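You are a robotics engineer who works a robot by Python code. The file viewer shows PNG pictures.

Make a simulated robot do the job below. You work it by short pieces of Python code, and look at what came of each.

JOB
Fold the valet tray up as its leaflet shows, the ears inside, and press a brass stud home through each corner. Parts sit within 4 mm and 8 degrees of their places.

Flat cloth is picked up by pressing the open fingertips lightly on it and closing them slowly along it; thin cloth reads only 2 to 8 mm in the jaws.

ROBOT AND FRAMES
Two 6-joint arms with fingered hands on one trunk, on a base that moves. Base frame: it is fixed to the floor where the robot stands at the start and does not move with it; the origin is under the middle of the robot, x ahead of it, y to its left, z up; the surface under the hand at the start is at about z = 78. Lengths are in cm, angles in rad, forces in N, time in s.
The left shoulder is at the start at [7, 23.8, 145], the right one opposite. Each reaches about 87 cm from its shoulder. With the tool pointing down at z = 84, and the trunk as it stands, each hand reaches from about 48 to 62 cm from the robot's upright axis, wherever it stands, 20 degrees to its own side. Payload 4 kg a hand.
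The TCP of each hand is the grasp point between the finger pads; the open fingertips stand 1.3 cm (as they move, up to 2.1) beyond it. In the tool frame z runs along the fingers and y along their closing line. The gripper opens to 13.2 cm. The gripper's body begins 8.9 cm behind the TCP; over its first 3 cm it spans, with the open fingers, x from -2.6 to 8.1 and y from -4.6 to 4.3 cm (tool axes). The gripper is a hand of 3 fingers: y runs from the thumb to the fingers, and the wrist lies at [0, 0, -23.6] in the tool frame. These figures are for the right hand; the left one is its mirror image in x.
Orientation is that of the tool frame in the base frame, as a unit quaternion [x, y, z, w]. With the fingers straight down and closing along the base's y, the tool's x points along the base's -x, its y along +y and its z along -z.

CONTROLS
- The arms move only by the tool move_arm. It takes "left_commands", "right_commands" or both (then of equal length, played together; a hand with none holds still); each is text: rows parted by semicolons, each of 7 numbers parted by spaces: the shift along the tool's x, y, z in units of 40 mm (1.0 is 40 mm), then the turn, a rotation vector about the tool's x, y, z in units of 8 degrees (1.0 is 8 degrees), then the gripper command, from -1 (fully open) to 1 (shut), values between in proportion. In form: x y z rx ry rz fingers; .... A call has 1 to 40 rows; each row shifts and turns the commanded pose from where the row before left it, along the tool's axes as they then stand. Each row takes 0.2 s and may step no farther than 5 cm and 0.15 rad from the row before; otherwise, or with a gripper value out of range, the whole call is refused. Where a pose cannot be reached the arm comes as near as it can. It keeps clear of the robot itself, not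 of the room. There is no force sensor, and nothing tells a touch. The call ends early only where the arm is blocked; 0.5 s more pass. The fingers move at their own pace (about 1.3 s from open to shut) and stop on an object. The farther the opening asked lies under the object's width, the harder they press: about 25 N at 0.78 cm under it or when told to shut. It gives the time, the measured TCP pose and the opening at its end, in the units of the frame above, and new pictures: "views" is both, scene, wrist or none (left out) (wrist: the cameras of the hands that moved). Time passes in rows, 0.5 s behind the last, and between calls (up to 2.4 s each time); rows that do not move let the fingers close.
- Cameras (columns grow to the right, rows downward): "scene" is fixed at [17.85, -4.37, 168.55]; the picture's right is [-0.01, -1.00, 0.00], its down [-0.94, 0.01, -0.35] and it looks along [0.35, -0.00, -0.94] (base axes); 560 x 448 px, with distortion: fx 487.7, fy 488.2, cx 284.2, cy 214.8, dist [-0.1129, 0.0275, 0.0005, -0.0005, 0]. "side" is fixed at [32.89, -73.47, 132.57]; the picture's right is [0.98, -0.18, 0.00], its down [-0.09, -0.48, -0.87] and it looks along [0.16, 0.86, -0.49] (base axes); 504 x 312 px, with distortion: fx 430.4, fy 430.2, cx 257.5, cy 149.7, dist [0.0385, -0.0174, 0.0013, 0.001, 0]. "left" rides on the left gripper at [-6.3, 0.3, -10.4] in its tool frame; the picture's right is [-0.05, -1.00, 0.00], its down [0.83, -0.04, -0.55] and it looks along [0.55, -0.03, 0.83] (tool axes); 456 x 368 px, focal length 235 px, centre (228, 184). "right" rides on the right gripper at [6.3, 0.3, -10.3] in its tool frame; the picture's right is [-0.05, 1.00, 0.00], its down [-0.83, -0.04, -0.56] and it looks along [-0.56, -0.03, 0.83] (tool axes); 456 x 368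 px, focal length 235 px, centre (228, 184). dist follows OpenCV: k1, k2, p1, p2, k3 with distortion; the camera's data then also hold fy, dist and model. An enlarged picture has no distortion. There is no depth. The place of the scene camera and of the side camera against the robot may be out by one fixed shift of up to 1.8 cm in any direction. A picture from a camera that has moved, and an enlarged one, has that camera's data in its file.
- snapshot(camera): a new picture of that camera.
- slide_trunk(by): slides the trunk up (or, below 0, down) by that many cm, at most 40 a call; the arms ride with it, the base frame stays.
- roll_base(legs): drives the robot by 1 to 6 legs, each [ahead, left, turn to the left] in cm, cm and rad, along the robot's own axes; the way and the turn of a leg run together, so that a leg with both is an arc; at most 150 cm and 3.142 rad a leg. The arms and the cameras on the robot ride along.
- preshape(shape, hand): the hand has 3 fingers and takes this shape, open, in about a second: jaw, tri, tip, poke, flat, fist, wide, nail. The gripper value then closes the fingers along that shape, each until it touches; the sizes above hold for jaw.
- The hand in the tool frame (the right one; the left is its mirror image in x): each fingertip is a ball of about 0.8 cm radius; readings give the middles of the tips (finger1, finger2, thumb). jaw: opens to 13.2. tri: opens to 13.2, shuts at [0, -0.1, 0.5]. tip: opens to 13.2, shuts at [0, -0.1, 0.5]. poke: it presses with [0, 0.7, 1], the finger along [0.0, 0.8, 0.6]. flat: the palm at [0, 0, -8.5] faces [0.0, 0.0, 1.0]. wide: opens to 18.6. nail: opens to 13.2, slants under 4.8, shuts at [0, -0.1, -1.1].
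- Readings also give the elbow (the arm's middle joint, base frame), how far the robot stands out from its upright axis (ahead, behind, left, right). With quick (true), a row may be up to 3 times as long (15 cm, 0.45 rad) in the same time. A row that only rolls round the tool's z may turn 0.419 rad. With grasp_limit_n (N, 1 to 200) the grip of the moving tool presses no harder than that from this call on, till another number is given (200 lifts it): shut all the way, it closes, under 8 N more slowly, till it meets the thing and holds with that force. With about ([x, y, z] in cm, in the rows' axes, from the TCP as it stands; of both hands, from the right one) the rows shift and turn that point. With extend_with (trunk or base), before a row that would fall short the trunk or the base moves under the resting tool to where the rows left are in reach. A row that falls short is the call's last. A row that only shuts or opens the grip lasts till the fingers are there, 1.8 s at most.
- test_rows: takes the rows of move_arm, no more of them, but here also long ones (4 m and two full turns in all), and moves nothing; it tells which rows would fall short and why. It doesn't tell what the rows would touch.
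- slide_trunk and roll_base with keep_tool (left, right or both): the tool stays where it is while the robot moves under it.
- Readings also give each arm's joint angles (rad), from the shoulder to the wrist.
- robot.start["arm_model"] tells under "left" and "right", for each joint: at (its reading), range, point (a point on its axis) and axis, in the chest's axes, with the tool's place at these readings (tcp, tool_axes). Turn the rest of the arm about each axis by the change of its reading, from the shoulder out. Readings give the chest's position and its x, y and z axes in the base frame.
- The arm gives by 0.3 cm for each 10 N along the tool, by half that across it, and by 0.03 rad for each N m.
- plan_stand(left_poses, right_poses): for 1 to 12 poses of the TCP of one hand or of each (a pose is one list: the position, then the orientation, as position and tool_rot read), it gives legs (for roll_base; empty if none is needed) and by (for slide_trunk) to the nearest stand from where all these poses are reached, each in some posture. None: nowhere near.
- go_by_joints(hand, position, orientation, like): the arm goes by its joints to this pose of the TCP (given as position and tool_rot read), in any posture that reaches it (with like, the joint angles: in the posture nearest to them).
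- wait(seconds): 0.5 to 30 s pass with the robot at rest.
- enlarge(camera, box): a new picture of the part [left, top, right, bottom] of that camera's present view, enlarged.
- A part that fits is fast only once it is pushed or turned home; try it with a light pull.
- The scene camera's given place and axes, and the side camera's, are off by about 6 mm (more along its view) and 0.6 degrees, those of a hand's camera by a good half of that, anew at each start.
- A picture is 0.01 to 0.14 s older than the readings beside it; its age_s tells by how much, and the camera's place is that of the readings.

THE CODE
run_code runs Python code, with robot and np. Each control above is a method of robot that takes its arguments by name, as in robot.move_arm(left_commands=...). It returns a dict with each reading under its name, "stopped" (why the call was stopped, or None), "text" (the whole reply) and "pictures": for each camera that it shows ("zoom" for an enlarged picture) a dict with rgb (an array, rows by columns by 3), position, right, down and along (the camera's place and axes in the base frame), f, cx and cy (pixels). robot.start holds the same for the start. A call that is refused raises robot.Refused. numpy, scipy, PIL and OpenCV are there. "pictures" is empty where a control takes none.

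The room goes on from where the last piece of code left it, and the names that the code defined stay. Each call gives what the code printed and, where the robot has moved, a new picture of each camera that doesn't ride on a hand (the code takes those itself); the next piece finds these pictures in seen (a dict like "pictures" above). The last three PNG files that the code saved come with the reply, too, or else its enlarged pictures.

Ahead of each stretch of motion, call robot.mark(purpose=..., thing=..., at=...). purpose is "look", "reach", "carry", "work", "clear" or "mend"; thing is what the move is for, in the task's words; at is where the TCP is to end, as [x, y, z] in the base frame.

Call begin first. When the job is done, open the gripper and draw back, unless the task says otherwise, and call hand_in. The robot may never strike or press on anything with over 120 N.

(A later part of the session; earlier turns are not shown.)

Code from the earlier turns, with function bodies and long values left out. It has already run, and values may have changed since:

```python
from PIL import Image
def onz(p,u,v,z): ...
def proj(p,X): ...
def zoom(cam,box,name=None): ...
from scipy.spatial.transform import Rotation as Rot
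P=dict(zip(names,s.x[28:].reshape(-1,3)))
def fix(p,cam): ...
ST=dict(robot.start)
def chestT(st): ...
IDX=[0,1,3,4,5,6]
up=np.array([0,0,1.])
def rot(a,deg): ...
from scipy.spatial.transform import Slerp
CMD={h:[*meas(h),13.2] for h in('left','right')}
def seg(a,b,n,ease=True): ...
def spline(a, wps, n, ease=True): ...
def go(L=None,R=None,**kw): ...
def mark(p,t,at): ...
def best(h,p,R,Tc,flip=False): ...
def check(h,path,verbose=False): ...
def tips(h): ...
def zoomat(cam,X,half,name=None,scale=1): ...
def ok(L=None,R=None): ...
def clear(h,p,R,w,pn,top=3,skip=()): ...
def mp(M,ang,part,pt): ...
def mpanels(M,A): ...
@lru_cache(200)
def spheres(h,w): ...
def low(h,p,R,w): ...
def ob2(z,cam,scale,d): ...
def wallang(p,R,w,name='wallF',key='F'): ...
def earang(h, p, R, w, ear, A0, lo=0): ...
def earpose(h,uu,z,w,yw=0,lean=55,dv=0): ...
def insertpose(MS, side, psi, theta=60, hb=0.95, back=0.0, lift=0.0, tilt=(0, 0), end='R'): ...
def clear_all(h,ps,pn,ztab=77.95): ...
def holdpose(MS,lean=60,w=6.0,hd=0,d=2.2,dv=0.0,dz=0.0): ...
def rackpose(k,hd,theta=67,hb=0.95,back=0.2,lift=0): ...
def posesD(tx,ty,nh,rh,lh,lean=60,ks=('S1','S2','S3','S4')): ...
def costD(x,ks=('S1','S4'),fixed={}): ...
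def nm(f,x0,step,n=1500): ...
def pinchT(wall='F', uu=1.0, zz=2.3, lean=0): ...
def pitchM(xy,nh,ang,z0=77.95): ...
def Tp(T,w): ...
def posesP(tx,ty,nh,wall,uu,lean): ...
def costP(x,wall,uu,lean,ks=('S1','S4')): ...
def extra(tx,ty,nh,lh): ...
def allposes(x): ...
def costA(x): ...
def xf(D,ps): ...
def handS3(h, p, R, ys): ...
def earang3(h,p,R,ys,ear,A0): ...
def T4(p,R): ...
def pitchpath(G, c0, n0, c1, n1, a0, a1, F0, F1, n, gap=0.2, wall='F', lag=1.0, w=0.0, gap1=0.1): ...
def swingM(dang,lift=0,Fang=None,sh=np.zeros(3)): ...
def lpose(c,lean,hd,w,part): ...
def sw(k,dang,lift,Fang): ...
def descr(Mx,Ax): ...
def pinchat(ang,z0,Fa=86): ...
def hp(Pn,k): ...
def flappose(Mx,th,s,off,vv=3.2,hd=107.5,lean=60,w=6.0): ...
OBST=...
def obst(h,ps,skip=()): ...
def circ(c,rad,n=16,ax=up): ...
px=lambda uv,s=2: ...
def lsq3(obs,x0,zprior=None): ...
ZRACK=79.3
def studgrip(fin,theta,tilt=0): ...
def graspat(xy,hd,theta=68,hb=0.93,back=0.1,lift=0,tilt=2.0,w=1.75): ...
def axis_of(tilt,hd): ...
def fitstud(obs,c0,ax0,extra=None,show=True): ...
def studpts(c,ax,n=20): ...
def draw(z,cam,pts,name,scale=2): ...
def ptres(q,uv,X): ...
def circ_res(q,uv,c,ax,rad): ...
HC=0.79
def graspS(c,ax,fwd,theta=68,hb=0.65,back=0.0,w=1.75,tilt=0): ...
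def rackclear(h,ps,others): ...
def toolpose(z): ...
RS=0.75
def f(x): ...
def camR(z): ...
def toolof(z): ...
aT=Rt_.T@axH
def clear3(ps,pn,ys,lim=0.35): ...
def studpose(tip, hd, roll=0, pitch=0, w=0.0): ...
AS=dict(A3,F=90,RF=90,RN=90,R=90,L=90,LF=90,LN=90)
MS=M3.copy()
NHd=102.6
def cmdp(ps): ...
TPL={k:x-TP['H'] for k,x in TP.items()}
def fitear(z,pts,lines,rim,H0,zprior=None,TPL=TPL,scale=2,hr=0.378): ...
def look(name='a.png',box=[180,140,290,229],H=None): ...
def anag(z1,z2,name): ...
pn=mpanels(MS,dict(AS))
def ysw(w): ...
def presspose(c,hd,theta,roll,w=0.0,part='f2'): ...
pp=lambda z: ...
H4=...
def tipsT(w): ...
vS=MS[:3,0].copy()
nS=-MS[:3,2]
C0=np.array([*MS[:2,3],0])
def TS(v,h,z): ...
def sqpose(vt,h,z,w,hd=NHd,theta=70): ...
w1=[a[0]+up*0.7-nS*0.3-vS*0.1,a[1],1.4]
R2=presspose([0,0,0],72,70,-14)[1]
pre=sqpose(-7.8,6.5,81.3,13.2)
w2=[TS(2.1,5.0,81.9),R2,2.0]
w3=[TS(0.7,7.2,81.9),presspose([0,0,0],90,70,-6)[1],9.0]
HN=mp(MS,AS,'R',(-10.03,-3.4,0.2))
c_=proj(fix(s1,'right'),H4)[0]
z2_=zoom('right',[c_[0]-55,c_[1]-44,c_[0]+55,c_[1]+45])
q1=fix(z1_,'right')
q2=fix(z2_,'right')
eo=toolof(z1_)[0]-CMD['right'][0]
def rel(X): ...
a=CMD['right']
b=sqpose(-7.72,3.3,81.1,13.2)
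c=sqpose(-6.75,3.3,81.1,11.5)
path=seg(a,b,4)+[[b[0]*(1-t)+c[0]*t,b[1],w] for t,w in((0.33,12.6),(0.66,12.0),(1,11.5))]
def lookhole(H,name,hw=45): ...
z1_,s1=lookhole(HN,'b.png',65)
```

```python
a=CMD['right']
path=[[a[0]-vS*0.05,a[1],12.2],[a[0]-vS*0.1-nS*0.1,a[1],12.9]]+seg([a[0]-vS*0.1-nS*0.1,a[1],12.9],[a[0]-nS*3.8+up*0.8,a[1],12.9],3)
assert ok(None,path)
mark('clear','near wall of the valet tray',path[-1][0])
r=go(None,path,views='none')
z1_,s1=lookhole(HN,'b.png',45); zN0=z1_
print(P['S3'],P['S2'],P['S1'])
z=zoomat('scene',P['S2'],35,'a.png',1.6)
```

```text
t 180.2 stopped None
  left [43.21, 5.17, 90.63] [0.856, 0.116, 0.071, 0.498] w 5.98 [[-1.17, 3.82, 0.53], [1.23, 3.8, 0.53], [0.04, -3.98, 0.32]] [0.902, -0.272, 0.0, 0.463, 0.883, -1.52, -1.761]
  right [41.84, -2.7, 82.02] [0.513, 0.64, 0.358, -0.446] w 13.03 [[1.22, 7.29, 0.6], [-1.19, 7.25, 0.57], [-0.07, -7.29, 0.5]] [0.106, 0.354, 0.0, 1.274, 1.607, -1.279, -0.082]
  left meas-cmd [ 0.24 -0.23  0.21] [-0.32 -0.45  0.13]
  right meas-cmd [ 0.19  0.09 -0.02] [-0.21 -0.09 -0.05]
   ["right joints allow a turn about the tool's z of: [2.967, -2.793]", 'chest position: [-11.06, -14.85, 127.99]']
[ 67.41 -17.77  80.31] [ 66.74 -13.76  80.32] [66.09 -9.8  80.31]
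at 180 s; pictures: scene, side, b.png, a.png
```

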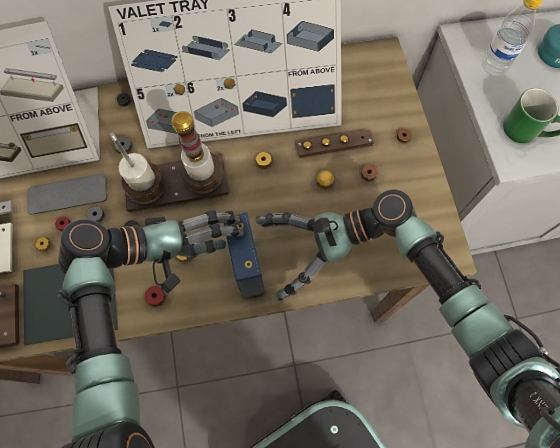

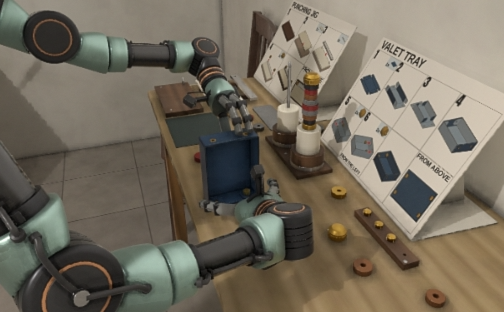

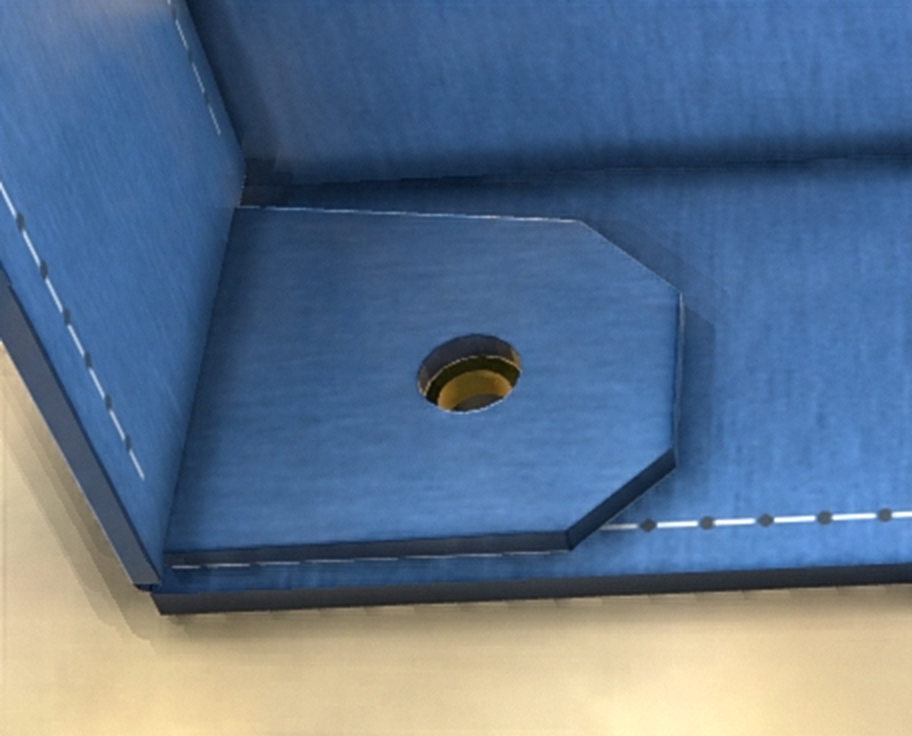

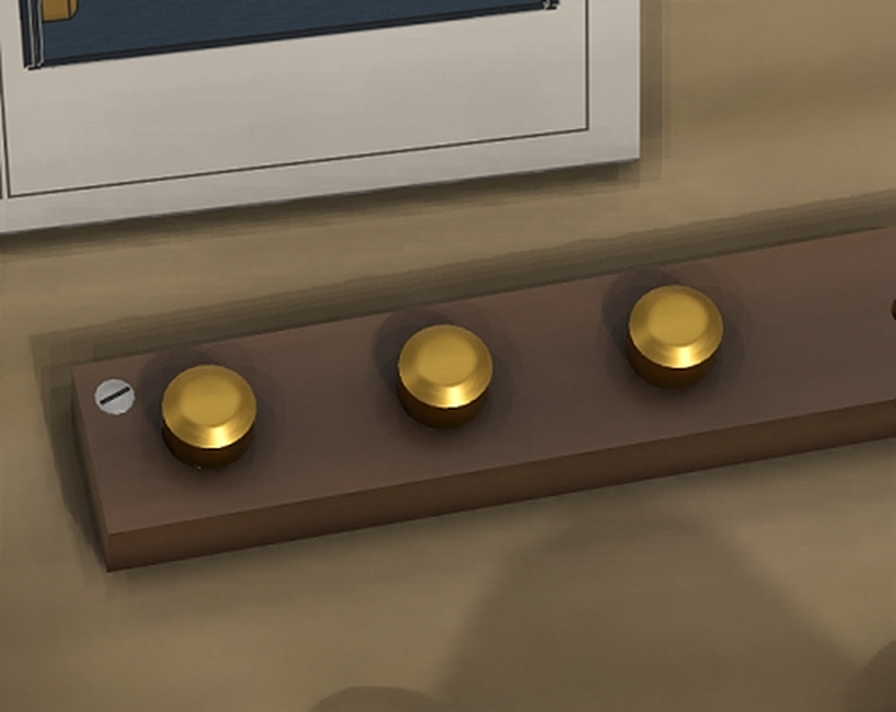

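```python
q=fix(zN0,'right'); HN0=onz(q,*px((469,373)),78.44)
TPN={k:onz(q,*px(uv),78.44)-HN0 for k,uv in dict(A=(673,449),B=(567,529),C=(681,291),D=(580,221),Rt=(165,553),Ri=(235,207),H=(469,373)).items()}
print(HN0,rel(HN0),toolof(zN0)[0]-CMD['right'][0]); print({k:np.round([x@vS,-x@nS],2) for k,x in TPN.items()}); print({k:np.round([x@vS,-x@nS],2) for k,x in TPL.items()})
AS['N']=90.0; pn=mpanels(MS,AS); Tc=chestT(ST)
HNm=mp(MS,AS,'R',(-10.03,-3.4,0)); HNm[2]=78.44; HFm=mp(MS,AS,'R',(-10.03,3.4,0)); HFm[2]=78.44; print(HNm)
def studclear(ps,ys,c):
    X_,r_,N_=handS3('right',ps[0],ps[1],ys); d=np.hypot(np.maximum(np.linalg.norm(X_[:,:2]-c[:2],axis=1)-0.78,0),np.maximum(X_[:,2]-c[2]-1.05,0))-r_; k=d.argmin(); return round(float(d[k]),2),N_[k]
YS=(0.6,1.42,-1.3)
for th in(60,64,68):
  for psi in(35,40,45,50):
    G,c=studgrip('f2',th,2.0); Rh=rot(up,NHd+psi); R=Rh@G; ps=[HNm+up*(0.85+0.1)-Rh[:,0]*0.15-R@c,R,0]
    print(th,psi,'m %.2f'%best('right',ps[0],ps[1],Tc)[1],studclear(ps,YS,HFm),[x for x in clear3(ps,pn,YS,0.4) if x[2] not in('earRN','endR')][:4])
```

```text
[37.31  1.52 78.44] [-3.37  2.35 78.44] [0.09 0.07 0.01]
{'A': array([1.53, 0.83]), 'B': array([0.83, 1.52]), 'C': array([ 1.53, -0.73]), 'D': array([ 0.71, -1.54]), 'Rt': array([-1.98,  1.57]), 'Ri': array([-2.02, -1.9 ]), 'H': array([0., 0.])}
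{'A': array([-1.51,  0.84]), 'B': array([-0.81,  1.54]), 'C': array([-1.52, -0.75]), 'D': array([-0.73, -1.56]), 'Rt': array([2.04, 1.52]), 'H': array([0., 0.])}
[37.28  1.48 78.44]
60 35 m 0.22 (1.71, 'f21') [(-0.14, 'tnail', 'wallN'), (0.0, 't0tip', 'wallN'), (0.03, 't0', 'wallN'), (1.17, 't1', 'table')]
60 40 m 0.18 (1.75, 'f21') [(-0.16, 'tnail', 'wallN'), (0.09, 't0tip', 'wallN'), (0.16, 't0', 'wallN'), (1.17, 't1', 'table')]
60 45 m 0.16 (1.83, 'f21') [(-0.1, 'tnail', 'wallN'), (0.17, 'f21', 'base'), (0.18, 't0tip', 'wallN'), (0.29, 'f20', 'base')]
60 50 m -0.45 (1.95, 'f21') [(-0.09, 'f21', 'base'), (-0.03, 'tnail', 'wallN'), (0.07, 'f20', 'base'), (0.27, 'f1nail', 'wallN')]
64 35 m 0.22 (1.53, 'f21') [(-0.14, 'tnail', 'wallN'), (0.01, 't0tip', 'wallN'), (0.04, 't0', 'wallN'), (1.04, 't1', 'table')]
64 40 m 0.19 (1.54, 'f21') [(-0.16, 'tnail', 'wallN'), (0.09, 't0tip', 'wallN'), (0.17, 't0', 'wallN'), (1.04, 't1', 'table')]
64 45 m -0.44 (1.59, 'f21') [(-0.1, 'tnail', 'wallN'), (0.19, 't0tip', 'wallN'), (0.24, 'f21', 'base'), (0.31, 't0', 'wallN')]
64 50 m -0.84 (1.69, 'f21') [(-0.03, 'f21', 'base'), (-0.03, 'tnail', 'wallN'), (0.11, 'f20', 'base'), (0.21, 'f22', 'wallF')]
68 35 m 0.22 (1.34, 'f21') [(-0.14, 'tnail', 'wallN'), (0.01, 't0tip', 'wallN'), (0.05, 't0', 'wallN'), (0.91, 't1', 'table')]
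68 40 m -0.39 (1.31, 'f21') [(-0.16, 'tnail', 'wallN'), (0.1, 't0tip', 'wallN'), (0.18, 't0', 'wallN'), (0.91, 't1', 'table')]
68 45 m -0.81 (1.33, 'f21') [(-0.1, 'tnail', 'wallN'), (0.19, 't0tip', 'wallN'), (0.3, 'f21', 'base'), (0.32, 't0', 'wallN')]
68 50 m -1.23 (1.43, 'f21') [(-0.03, 'tnail', 'wallN'), (0.03, 'f21', 'base'), (0.16, 'f20', 'base'), (0.17, 'f22', 'wallF')]
at 180 s; pictures: none, as the robot has not moved
```

```python
S_,N_=spheres('right',1.2)
for s,n in zip(S_,N_):
    if n.startswith('t0') or n in('tnail','f2nail','f20tip'): print(n,s)
print(OBST)
for th in(58,61):
  for hd in(45,52,59,66):
    ps=graspat(P['S3'],hd,th,0.85,0.28,0,2.0,1.75)
    print(th,hd,'m %.2f'%best('right',ps[0],ps[1],Tc)[1],rackclear('right',ps,['S2']),obst('right',ps,('S3','S4'))[:3])
for th in(58,61):
  for psi in(38,42,45,48):
    G,c=studgrip('f2',th,2.0); Rh=rot(up,NHd+psi); R=Rh@G; ps=[HNm+up*(0.85+0.1)-Rh[:,0]*0.3-R@c,R,0]; qq,m=best('right',ps[0],ps[1],Tc)
    print(th,psi,'m %.2f'%m,qq[IDX],[x for x in clear3(ps,pn,YS,0.4) if x[2] not in('earRN','endR','table')][:4])
print([j['range'] for j in robot.start['arm_model']['right']['joints']] if 'joints' in robot.start['arm_model']['right'] else robot.start['arm_model']['right'])
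```

```text
f20tip [-1.2   1.43  0.5   0.8 ]
t0tip [ 0.   -1.53  0.4   0.9 ]
t0 [ 0.   -1.79 -0.08  0.92]
t0 [ 0.   -2.05 -0.56  0.94]
t0 [ 0.   -2.31 -1.05  0.96]
f2nail [-1.68  1.43  1.51  0.07]
f2nail [-0.72  1.43  1.51  0.07]
f2nail [-1.68  2.01  0.99  0.07]
f2nail [-0.72  2.01  0.99  0.07]
tnail [-0.48 -1.96  1.4   0.07]
tnail [ 0.48 -1.96  1.4   0.07]
tnail [-0.48 -2.33  0.71  0.07]
tnail [ 0.48 -2.33  0.71  0.07]
[('cap', (59.3, -13.3), 1.8, 80.55), ('brownw', (60.1, -22.5), 1.4, 78.9), ('brassw', (64.3, -0.5), 1.5, 78.9), ('brown2', (69.5, -31), 1.3, 78.9), ('nut', array([43.43, 15.27]), 1.15, 79.05), ('spindle', (59.9, 11.7), 4.0, 101.5)]
58 45 m 0.40 {'f20tip': 0.08, 't0tip': -0.06, 't0': 0.14, 'f2nail': -0.1, 'tnail': -0.27, 'S2:tnail': 1.08} [(-0.07, 'f2nail', 'rack'), (1.0, 'tnail', 'table'), (1.03, 'tnail', 'S2')]
58 52 m 0.52 {'f20tip': 0.08, 't0tip': -0.06, 'f2nail': -0.01, 'tnail': -0.27, 'S2:tnail': 1.34} [(-0.07, 'tnail', 'rack'), (1.0, 'tnail', 'table'), (1.29, 'tnail', 'S2')]
58 59 m 0.66 {'f20tip': 0.08, 't0tip': -0.06, 'f2nail': 0.13, 'tnail': -0.15, 'S2:tnail': 1.63} [(-0.07, 'tnail', 'rack'), (1.0, 'tnail', 'table'), (1.58, 'tnail', 'S2')]
58 66 m 0.45 {'f20tip': 0.08, 't0tip': -0.05, 'tnail': 0.03, 'S2:tnail': 1.93} [(-0.05, 't0tip', 'rack'), (1.0, 'tnail', 'table'), (1.88, 'tnail', 'S2')]
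61 45 m 0.36 {'f20tip': 0.08, 't0tip': -0.07, 't0': 0.12, 'f2nail': -0.07, 'tnail': -0.25, 'S2:tnail': 1.06} [(-0.07, 'tnail', 'rack'), (1.01, 'tnail', 'S2'), (1.02, 'tnail', 'table')]
61 52 m 0.49 {'f20tip': 0.08, 't0tip': -0.07, 'f2nail': 0.02, 'tnail': -0.25, 'S2:tnail': 1.32} [(-0.07, 'tnail', 'rack'), (1.02, 'tnail', 'table'), (1.27, 'tnail', 'S2')]
61 59 m 0.62 {'f20tip': 0.08, 't0tip': -0.06, 'tnail': -0.19, 'S2:tnail': 1.61} [(-0.07, 'tnail', 'rack'), (1.02, 'tnail', 'table'), (1.56, 'tnail', 'S2')]
61 66 m 0.39 {'f20tip': 0.08, 't0tip': -0.05, 'tnail': -0.01, 'S2:tnail': 1.91} [(-0.05, 't0tip', 'rack'), (1.02, 'tnail', 'table'), (1.68, 't2', 'brownw')]
58 38 m 0.19 [ 0.54  0.15  0.81  1.05 -1.79 -0.77] [(-0.08, 'tnail', 'wallN'), (0.14, 't0tip', 'wallN'), (0.2, 't0', 'wallN')]
58 42 m 0.17 [ 0.61  0.13  0.69  1.   -1.81 -0.85] [(-0.03, 'tnail', 'wallN'), (0.22, 't0tip', 'wallN'), (0.31, 't0', 'wallN')]
58 45 m 0.15 [ 0.67  0.12  0.59  0.96 -1.83 -0.92] [(0.01, 'tnail', 'wallN'), (0.24, 'f21', 'base'), (0.28, 't0tip', 'wallN'), (0.37, 'f20', 'base')]
58 48 m 0.16 [ 0.75  0.11  0.45  0.9  -1.82 -1.  ] [(0.06, 'tnail', 'wallN'), (0.08, 'f21', 'base'), (0.23, 'f20', 'base'), (0.35, 't0tip', 'wallN')]
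61 38 m 0.19 [ 0.57  0.15  0.71  1.09 -1.79 -0.81] [(-0.08, 'tnail', 'wallN'), (0.15, 't0tip', 'wallN'), (0.21, 't0', 'wallN')]
61 42 m 0.17 [ 0.66  0.14  0.57  1.03 -1.81 -0.91] [(-0.04, 'tnail', 'wallN'), (0.23, 't0tip', 'wallN'), (0.32, 't0', 'wallN')]
61 45 m 0.18 [ 0.75  0.13  0.41  0.97 -1.8  -1.  ] [(0.01, 'tnail', 'wallN'), (0.29, 't0tip', 'wallN'), (0.3, 'f21', 'base')]
Traceback (most recent call last):
  File "code191", line 12, in <module>
    print(th,psi,'m %.2f'%m,qq[IDX],[x for x in clear3(ps,pn,YS,0.4) if x[2] not in('earRN','endR','table')][:4])
                            ~~^^^^^
TypeError: 'NoneType' object is not subscriptable
at 180 s; pictures: none, as the robot has not moved
```

```python
GH,GT,GTILT=66,59,3.0
g=graspat(P['S3'],GH,GT,0.84,0.28,0,GTILT,1.75); print([ (g[0]+g[1]@np.array(b))[2]-ZRACK for b in([-1.2,1.45,0.5],[0,-1.55,0.42])])
hov=[g[0]+up*1.7-np.array([0.15,0,0]),g[1],1.75]
a=CMD['right']; mid1=[np.array([47.5,-8.0,85.0]),Slerp([0,1],Rot.from_matrix([a[1],g[1]]))(0.35).as_matrix(),1.75]; mid2=[np.array([61.5,-16.5,85.2]),Slerp([0,1],Rot.from_matrix([a[1],g[1]]))(0.9).as_matrix(),1.75]
path=spline(a,[mid1,mid2,hov],12)
ws=[12,10.2,8.4,6.6,4.8,3.0,1.75,1.75,1.75,1.75,1.75,1.75]
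for ps,w in zip(path,ws): ps[2]=w
for ps in path: print(ps[0],obst('right',[ps[0],ps[1],ps[2]+1.5],('S4',))[0],clear('right',*ps,pn,1)[0])
print(ok(None,path+[g])); check('right',path+[g])
```

```text
[np.float64(0.7629171690281709), np.float64(0.9220933296287939)]
[42.66 -3.8  82.79] (2.8, 'f20tip', 'table') (2.76, 'f20tip', 'table')
[44.06 -5.13 83.75] (3.86, 'f20tip', 'table') (3.83, 'f20tip', 'table')
[45.84 -6.69 84.65] (4.89, 'f2nail', 'table') (4.81, 'f2nail', 'table')
[48.01 -8.38 85.02] (5.32, 'f2nail', 'table') (5.22, 'f2nail', 'table')
[ 50.54 -10.24  85.09] (4.29, 'f20', 'cap') (5.27, 'f2nail', 'table')
[ 53.35 -12.16  85.14] (3.03, 'f2nail', 'cap') (5.25, 'f2nail', 'table')
[ 56.24 -13.96  85.18] (2.88, 'f2nail', 'cap') (5.24, 'f2nail', 'table')
[ 59.04 -15.45  85.19] (3.05, 'tnail', 'cap') (5.32, 'f2nail', 'table')
[ 61.57 -16.52  85.2 ] (2.72, 'tnail', 'cap') (5.39, 'f2nail', 'table')
[ 63.76 -17.25  84.55] (2.47, 'tnail', 'cap') (4.75, 'tnail', 'table')
[ 65.56 -17.73  83.46] (1.73, 'f2nail', 'S3') (3.63, 'tnail', 'table')
[ 66.93 -18.03  82.58] (1.51, 't0tip', 'S3') (2.73, 'tnail', 'table')
True
right min margin 0.40 max step 0.15 [ 0.51  0.57  0.6   1.66 -0.98 -0.4 ]
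at 180 s; pictures: scene, side
```

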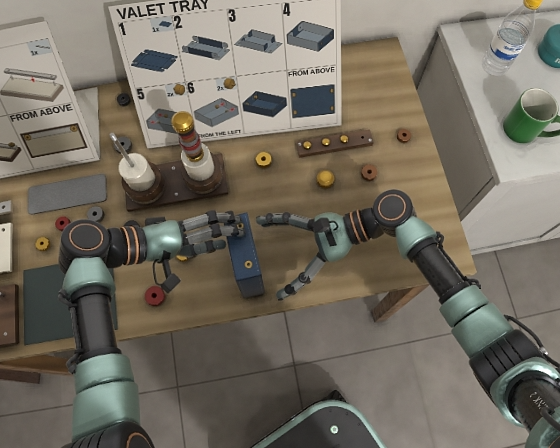

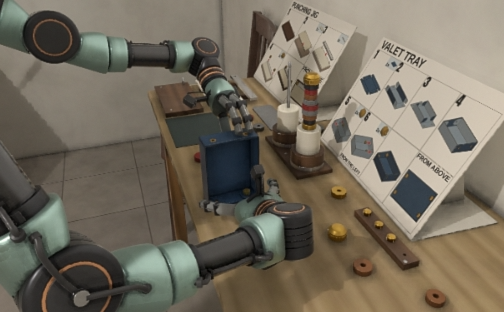

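```python
GTILT=2.0; g=graspat(P['S3'],GH,GT,0.84,0.28,0,GTILT,1.75); hov=[g[0]+up*1.7-np.array([0.15,0,0]),g[1],1.75]
path=spline(a,[mid1,mid2,hov],12)
for ps,w in zip(path,ws): ps[2]=w
assert ok(None,path)
mark('reach','brass stud',g[0])
r=go(None,path,views='none',grasp_limit_n=200)
z1_,s1=lookhole(np.array([*P['S3'][:2],79.9]),'a.png',50); print(toolof(z1_)[0]-CMD['right'][0]); draw(z1_,'right',studpts(np.array([*P['S3'][:2],ZRACK]),up),'b.png')
```

```text
t 183.2 stopped None
  left [43.22, 5.17, 90.62] [0.856, 0.116, 0.071, 0.498] w 5.99 [[-1.17, 3.82, 0.53], [1.23, 3.8, 0.53], [0.04, -3.98, 0.32]] [0.901, -0.272, 0.0, 0.468, 0.883, -1.522, -1.761]
  right [67.22, -17.82, 82.62] [0.636, 0.594, 0.455, -0.189] w 1.83 [[1.18, 1.75, 0.49], [-1.24, 1.51, 0.54], [0.04, -1.75, 0.35]] [0.429, 0.599, 0.0, 0.775, 1.639, -0.962, -0.29]
  left meas-cmd [ 0.25 -0.23  0.2 ] [-0.32 -0.45  0.13]
  right meas-cmd [0.31 0.21 0.04] [0.07 0.01 0.05]
   ["right joints allow a turn about the tool's z of: [3.316, -2.618]", 'chest position: [-11.07, -14.97, 127.99]']
[0.14 0.1  0.14]
at 183 s; pictures: scene, side, a.png, b.png
```

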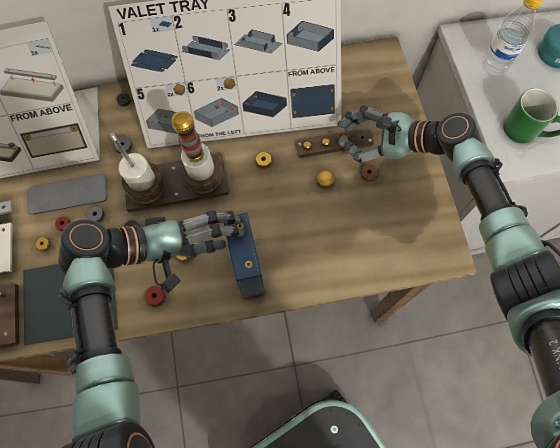

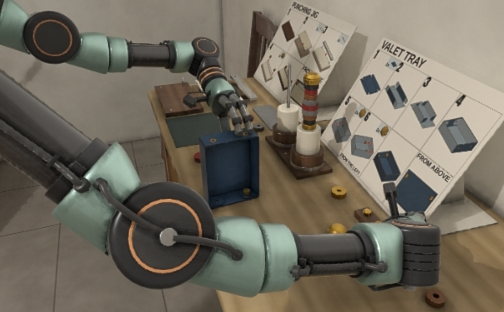

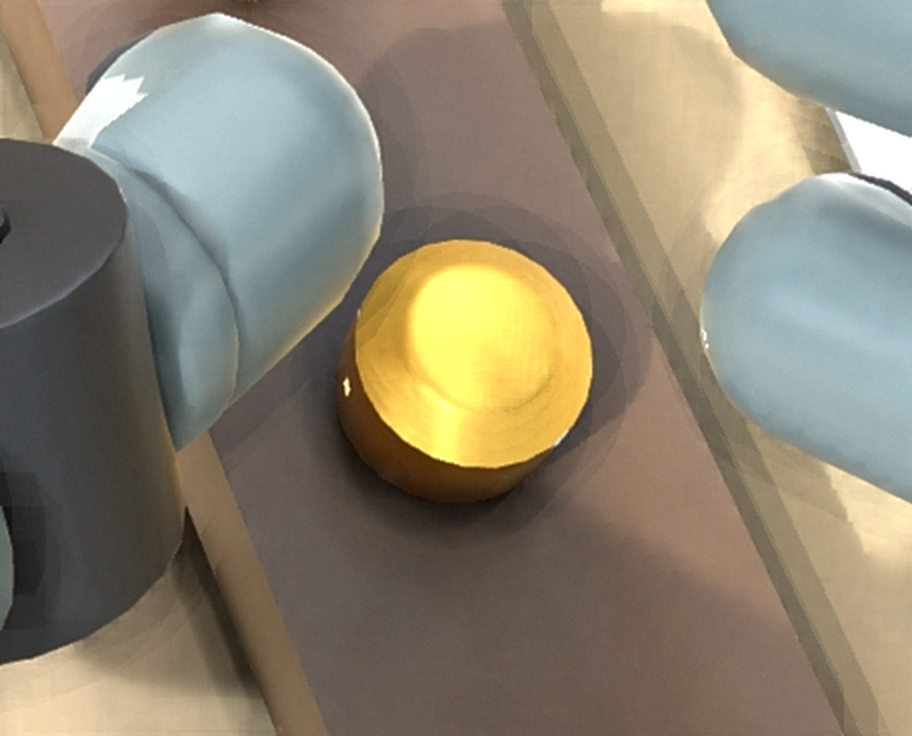

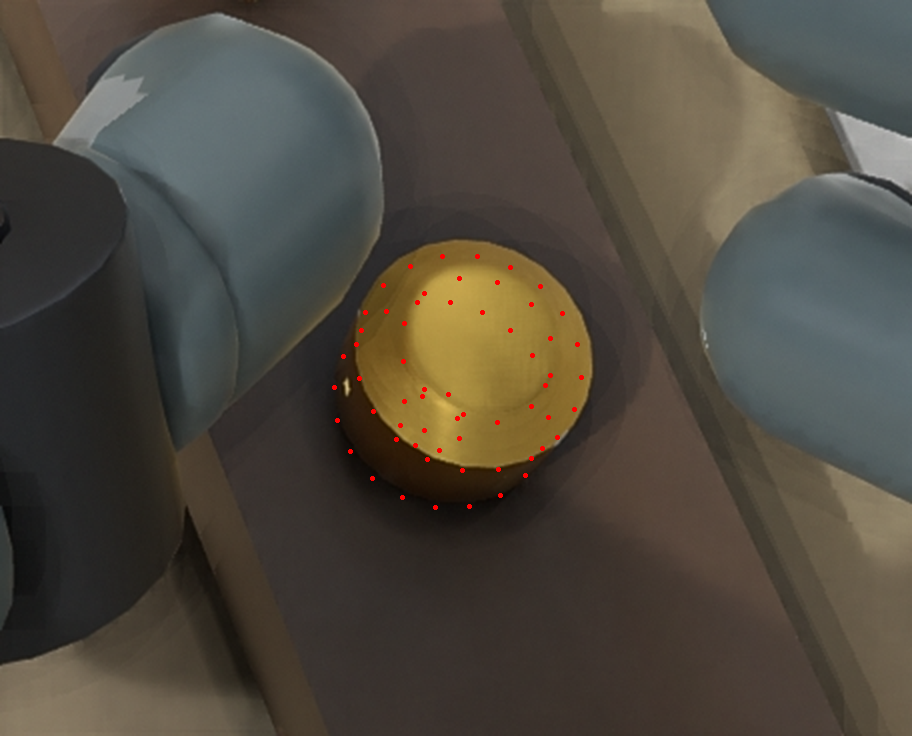

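```python
q=fix(z1_,'right')
ring=[(357,340),(362,305),(390,268),(430,246),(470,240),(520,253),(565,290),(590,340),(590,390),(567,432),(530,458),(480,467),(430,455),(390,425),(365,390)]
rim=[(338,400),(348,440),(378,475),(420,497),(460,502),(500,494)]
obsS=[(q,px(uv),0,0.795) for uv in rim]+[(q,px(uv),HC,0.795) for uv in ring]
c,ax=fitstud(obsS,np.array([*P['S3'][:2],ZRACK]),up.astype(float)); 
c,ax=fitstud(obsS,np.array([*P['S3'][:2],ZRACK]),up.astype(float),extra=lambda c,ax:[(c[2]-ZRACK-0.05)*5,ax[0]*3,ax[1]*3]); eo=toolof(z1_)[0]-CMD['right'][0]
g=graspat(c[:2]-eo[:2],GH,GT,0.84,0.28,0,GTILT,1.75); print(g[0],CMD['right'][0])
path=[[g[0]+up*dz,g[1],1.75] for dz in(1.1,0.55,0.15,-0.1)]
assert ok(None,path)
mark('reach','brass stud',path[-1][0])
r=go(None,path,views='none'); print(tips('right')[:,2]-ZRACK)
z2_=zoom('right',[180,140,290,229]); draw(z2_,'right',studpts(c,up),'a.png'); print(toolof(z2_)[0]-CMD['right'][0])
z=zoomat('scene',P['S3'],25,'b.png',1.6)
```

```text
stud [ 67.5  -17.67  79.21] tilt 0.8 hd -141.0 rms 0.005 max 0.011
stud [ 67.45 -17.72  79.35] tilt 0.1 hd -129.6 rms 0.007 max 0.022
[ 66.97 -18.08  80.88] [ 66.91 -18.03  82.58]
t 184.4 stopped None
  left [43.19, 5.15, 90.66] [0.856, 0.117, 0.071, 0.498] w 5.93 [[-1.17, 3.82, 0.53], [1.23, 3.8, 0.53], [0.04, -3.98, 0.32]] [0.902, -0.272, 0.0, 0.463, 0.883, -1.518, -1.761]
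  right [67.07, -18.01, 81.02] [0.635, 0.595, 0.455, -0.19] w 1.76 [[1.18, 1.75, 0.49], [-1.24, 1.51, 0.54], [0.0, -1.71, 0.37]] [0.475, 0.578, 0.0, 0.658, 1.663, -0.972, -0.387]
  left meas-cmd [ 0.22 -0.25  0.24] [-0.33 -0.39  0.23]
  right meas-cmd [0.1  0.07 0.24] [0.11 0.   0.24]
   ["right joints allow a turn about the tool's z of: [3.316, -2.618]", 'chest position: [-11.17, -14.95, 128.05]']
[2.94 0.9  1.02]
[0.1  0.14 0.49]
at 184 s; pictures: scene, side, a.png, b.png
```

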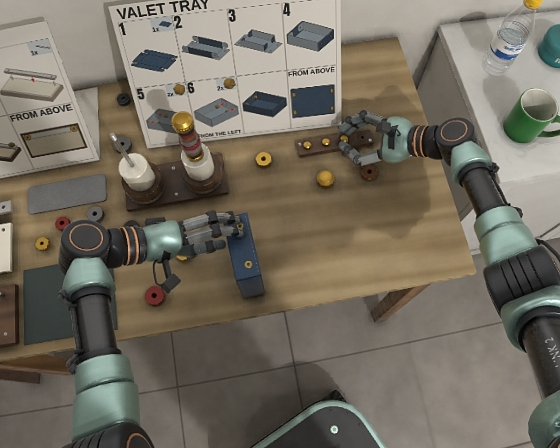

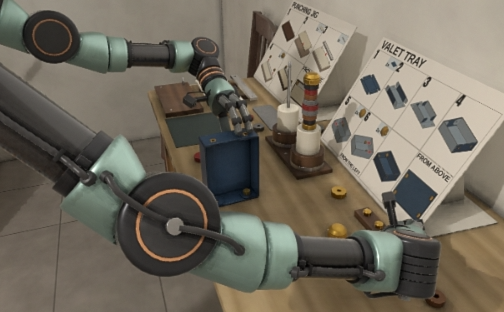

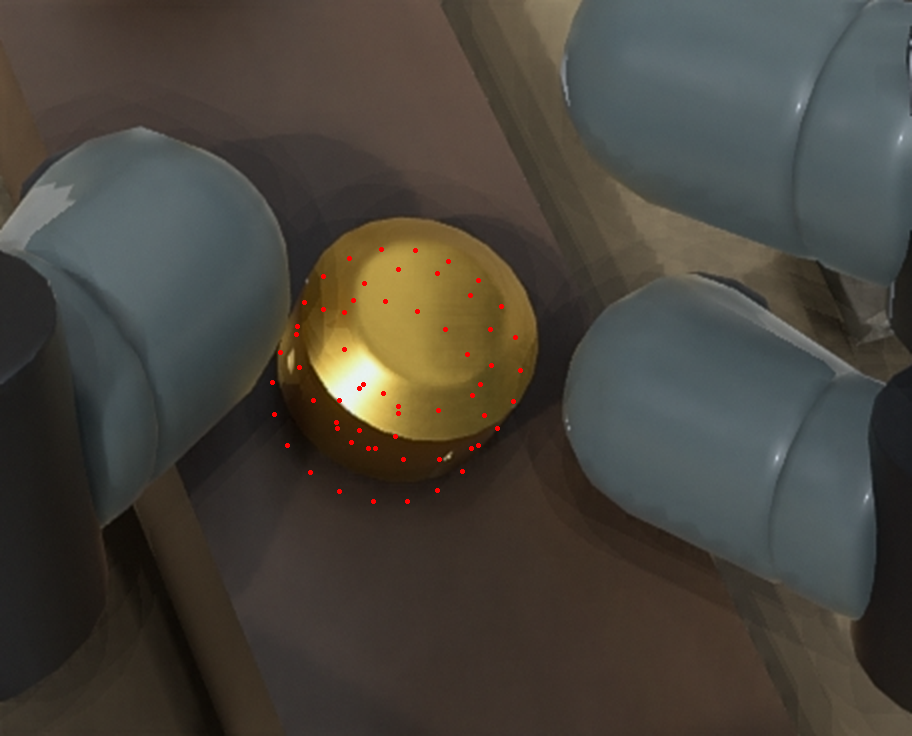

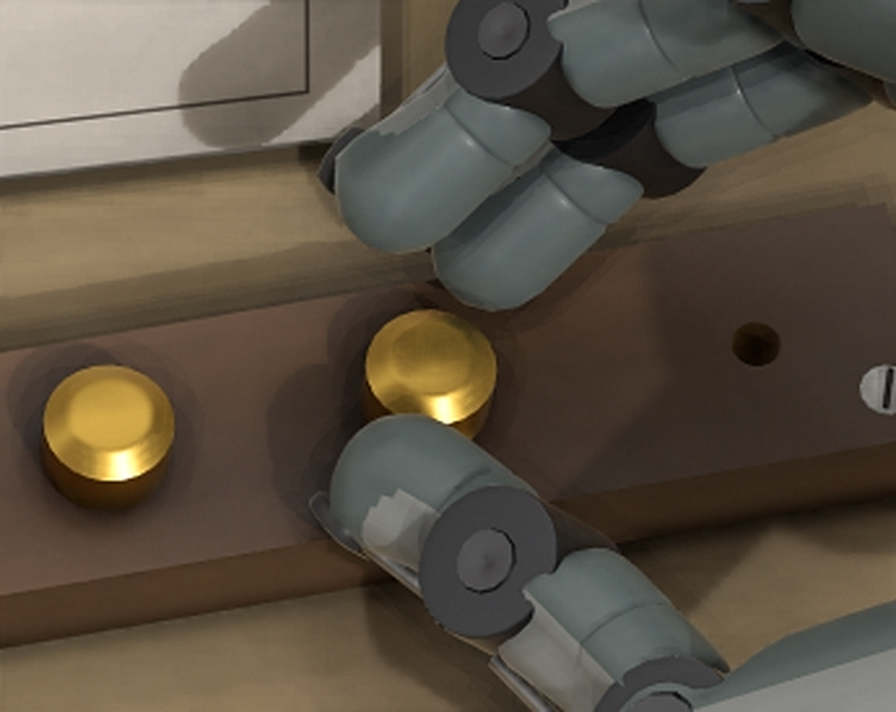

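```python
a=CMD['right']
path=[[a[0],a[1],0.0]]+[[a[0]+up*dz,a[1],0.0] for dz in(0.2,0.5,1.0,1.6)]
mark('carry','brass stud',path[-1][0])
r=go(None,path,views='none',grasp_limit_n=5); print(tips('right')[:,2]-ZRACK)
z3_=zoom('right',[180,140,290,229]); Image.fromarray(np.clip(z3_['rgb']*1.2,0,255).astype(np.uint8)).resize((912,736),Image.LANCZOS).save('a.png'); anag(z2_,z3_,'c.png')
z=zoomat('scene',P['S3']+up*1.5,25,'b.png',1.6); zS_=z
```

```text
t 186.6 stopped None
  left [43.26, 5.09, 90.76] [0.856, 0.116, 0.071, 0.498] w 5.94 [[-1.17, 3.82, 0.53], [1.23, 3.8, 0.53], [0.04, -3.98, 0.32]] [0.901, -0.272, 0.0, 0.466, 0.883, -1.522, -1.761]
  right [67.17, -18.01, 82.2] [0.635, 0.594, 0.455, -0.19] w 0.47 [[1.18, 0.58, 0.55], [-1.25, 1.49, 0.63], [-0.01, -1.14, 0.38]] [0.431, 0.597, 0.0, 0.759, 1.646, -0.962, -0.305]
  left meas-cmd [ 0.29 -0.31  0.34] [-0.32 -0.45  0.13]
  right meas-cmd [ 0.2   0.07 -0.18] [0.16 0.02 0.17]
   ["right joints allow a turn about the tool's z of: [3.316, -2.618]", 'chest position: [-10.98, -15.06, 128.0]']
[3.74 2.02 2.36]
at 187 s; pictures: scene, side, a.png, c.png, b.png
```

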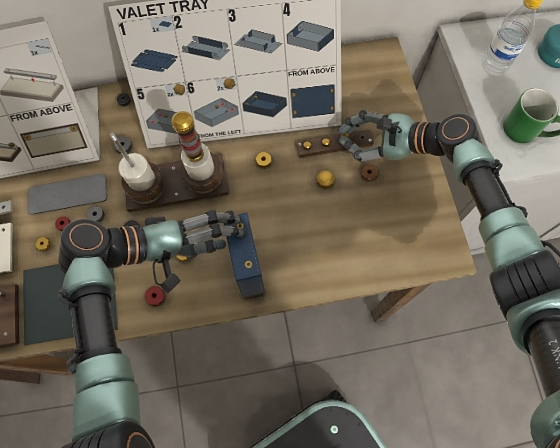

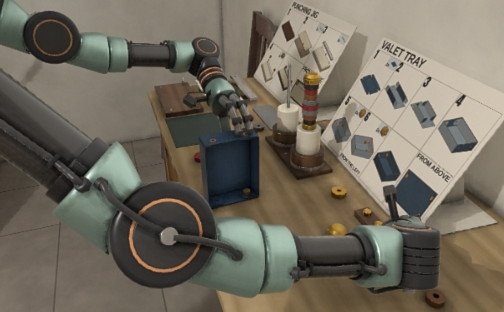

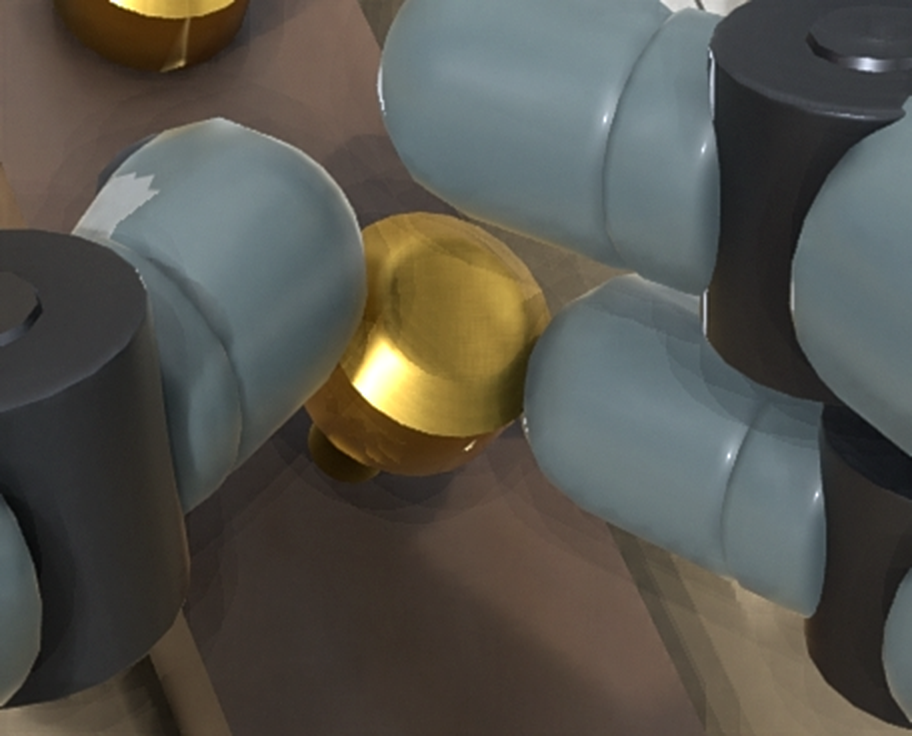

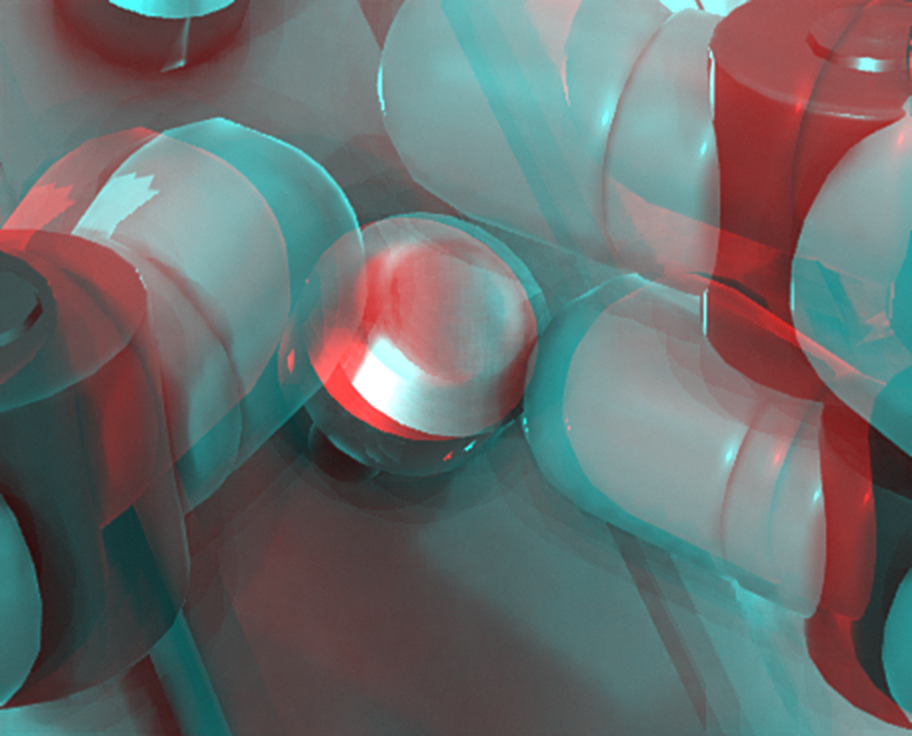

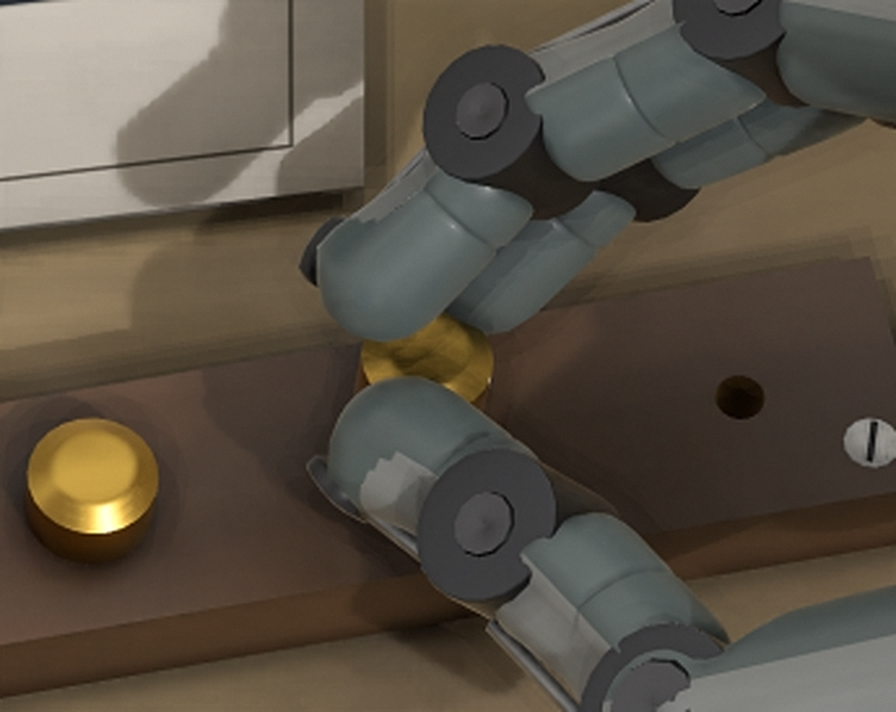

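```python
z4_=zoom('right',[180,140,290,229]); anag(z3_,z4_,'c.png')
q=fix(z3_,'right'); pt,Rt_=toolof(z3_)
ring=[(365,228),(410,212),(460,218),(505,245),(540,290),(345,370),(370,402),(410,428),(455,437),(500,428)]
rim=[(308,408),(330,440),(365,465),(410,475),(450,470),(480,453)]
obsS=[(q,px(uv),0,0.795) for uv in rim]+[(q,px(uv),HC,0.795) for uv in ring]
c0=pt+Rt_@np.array([-1.1,0,1.1])
c,ax=fitstud(obsS,c0,up.astype(float)); print(Rt_.T@(c-pt),Rt_.T@ax)
ft=np.array(ST['right_fingertips']); cT2=Rt_.T@(c-pt); aT2=Rt_.T@ax
for b in ft[1:]: d=b-cT2; print('h %.2f r %.2f'%(d@aT2,np.linalg.norm(d-aT2*(d@aT2))))
# the same stud before the grasp
q=fix(z2_,'right'); p2,R2_=toolof(z2_)
ring=[(312,290),(345,238),(400,217),(450,226),(500,260),(533,315),(535,365),(510,412),(470,436),(425,440),(375,424),(330,385),(310,340)]; rim=[(279,375),(293,420),(325,458),(365,477),(410,481),(450,470)]
c_,ax_=fitstud([(q,px(uv),0,0.795) for uv in rim]+[(q,px(uv),HC,0.795) for uv in ring],p2+R2_@cT2,up.astype(float)); print(R2_.T@(c_-p2),R2_.T@ax_,R2_.T@up)
draw(z3_,'right',studpts(c,ax),'a.png'); print(RS)
```

```text
stud [ 67.7  -17.55  80.43] tilt 4.4 hd -29.6 rms 0.007 max 0.015
[-1.37 -0.1   1.53] [ 0.77  0.37 -0.52]
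h 1.15 r 1.43
h 1.26 r 1.63
stud [ 67.59 -17.52  79.29] tilt 2.7 hd -24.8 rms 0.007 max 0.015
[-1.41 -0.2   1.52] [ 0.79  0.34 -0.51] [ 0.8   0.3  -0.51]
0.75
at 187 s; pictures: c.png, a.png
```

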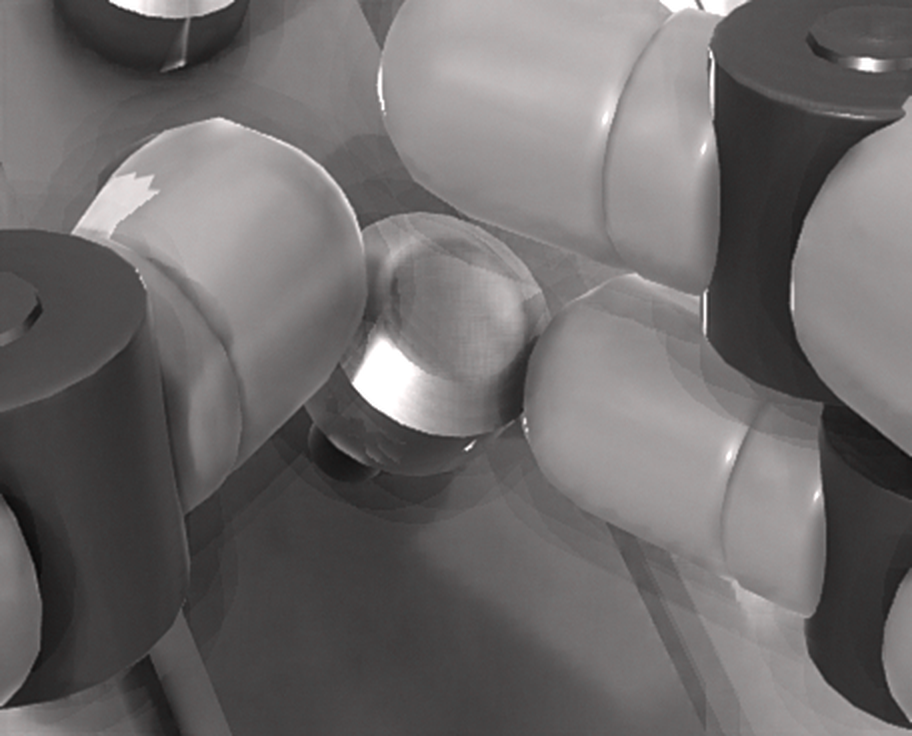

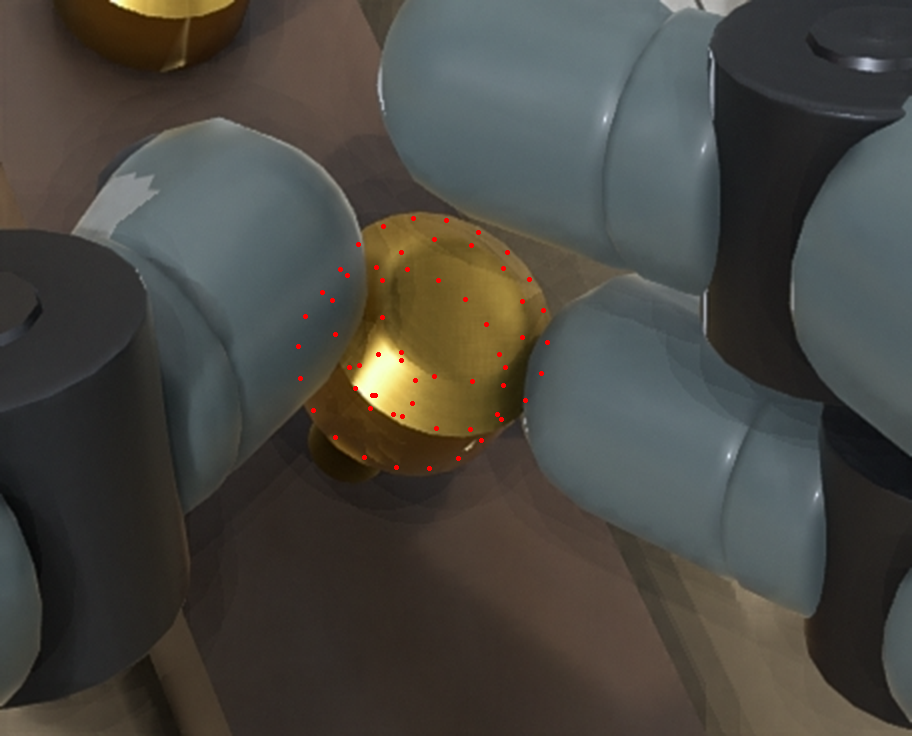

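```python
def heldfit(z,ring,rim,r=0.778):
    q=fix(z,'right'); pt,Rt_=toolof(z)
    c,ax=fitstud([(q,px(uv),0,r) for uv in rim]+[(q,px(uv),HC,r) for uv in ring],pt+Rt_@np.array([-1.2,0,1.2]),Rt_@aT); return Rt_.T@(c-pt),Rt_.T@ax
cT,a_=heldfit(z3_,[(365,228),(410,212),(460,218),(505,245),(540,290),(345,370),(370,402),(410,428),(455,437),(500,428)],[(308,408),(330,440),(365,465),(410,475),(450,470),(480,453)])
RS=0.778; aT=np.array([0.785,0.33,-0.52]); aT/=np.linalg.norm(aT); print(cT,a_,aT)
zH=z3_; YS=(0.58,1.49,-1.14)
for psi in(38,41,44,47):
  for roll in(0,-2):
    ps=studpose(HNm-up*0.35,NHd+psi,roll,0); qq,m=best('right',ps[0],ps[1],Tc)
    print(psi,roll,'m %.2f'%m,studclear(ps,YS,HFm),[x for x in clear3(ps,pn,YS,0.35)][:6])
```

```text
stud [ 67.62 -17.63  80.64] tilt 4.1 hd -34.8 rms 0.007 max 0.015
[-1.24 -0.09  1.34] [ 0.77  0.36 -0.53] [ 0.79  0.33 -0.52]
38 0 m 0.18 (2.08, 'f21') [(-0.01, 'tnail', 'wallN'), (0.13, 'f2nail', 'earRN'), (0.14, 'tnail', 'earRN'), (0.22, 't0tip', 'wallN'), (0.28, 't0', 'wallN'), (0.3, 'f20tip', 'earRN')]
38 -2 m 0.17 (1.92, 'f21') [(0.03, 'tnail', 'wallN'), (0.07, 'f2nail', 'earRN'), (0.19, 'tnail', 'earRN'), (0.25, 'f20tip', 'earRN'), (0.26, 't0tip', 'wallN'), (0.3, 'f2nail', 'endR')]
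41 0 m 0.16 (2.09, 'f21') [(0.03, 'tnail', 'wallN'), (0.13, 'f2nail', 'earRN'), (0.14, 'tnail', 'earRN'), (0.28, 't0tip', 'wallN'), (0.3, 'f20tip', 'earRN'), (0.34, 't0tip', 'earRN')]
41 -2 m 0.16 (1.94, 'f21') [(0.07, 'f2nail', 'earRN'), (0.07, 'tnail', 'wallN'), (0.19, 'tnail', 'earRN'), (0.25, 'f20tip', 'earRN'), (0.3, 'f2nail', 'endR'), (0.33, 't0tip', 'wallN')]
44 0 m 0.15 (2.13, 'f21') [(0.08, 'tnail', 'wallN'), (0.13, 'f2nail', 'earRN'), (0.14, 'tnail', 'earRN'), (0.3, 'f20tip', 'earRN'), (0.34, 't0tip', 'earRN'), (0.35, 't0tip', 'wallN')]
44 -2 m 0.15 (1.99, 'f21') [(0.07, 'f2nail', 'earRN'), (0.12, 'tnail', 'wallN'), (0.19, 'tnail', 'earRN'), (0.25, 'f20tip', 'earRN'), (0.3, 'f2nail', 'endR')]
47 0 m 0.15 (2.19, 'f21') [(0.12, 'f2nail', 'earRN'), (0.13, 'tnail', 'wallN'), (0.14, 'tnail', 'earRN'), (0.26, 'f21', 'base'), (0.3, 'f20tip', 'earRN'), (0.31, 'f1nail', 'wallN')]
47 -2 m 0.16 (2.05, 'f21') [(0.07, 'f2nail', 'earRN'), (0.17, 'tnail', 'wallN'), (0.19, 'f21', 'base'), (0.19, 'tnail', 'earRN'), (0.25, 'f20tip', 'earRN'), (0.3, 'f2nail', 'endR')]
at 187 s; pictures: none, as the robot has not moved
```

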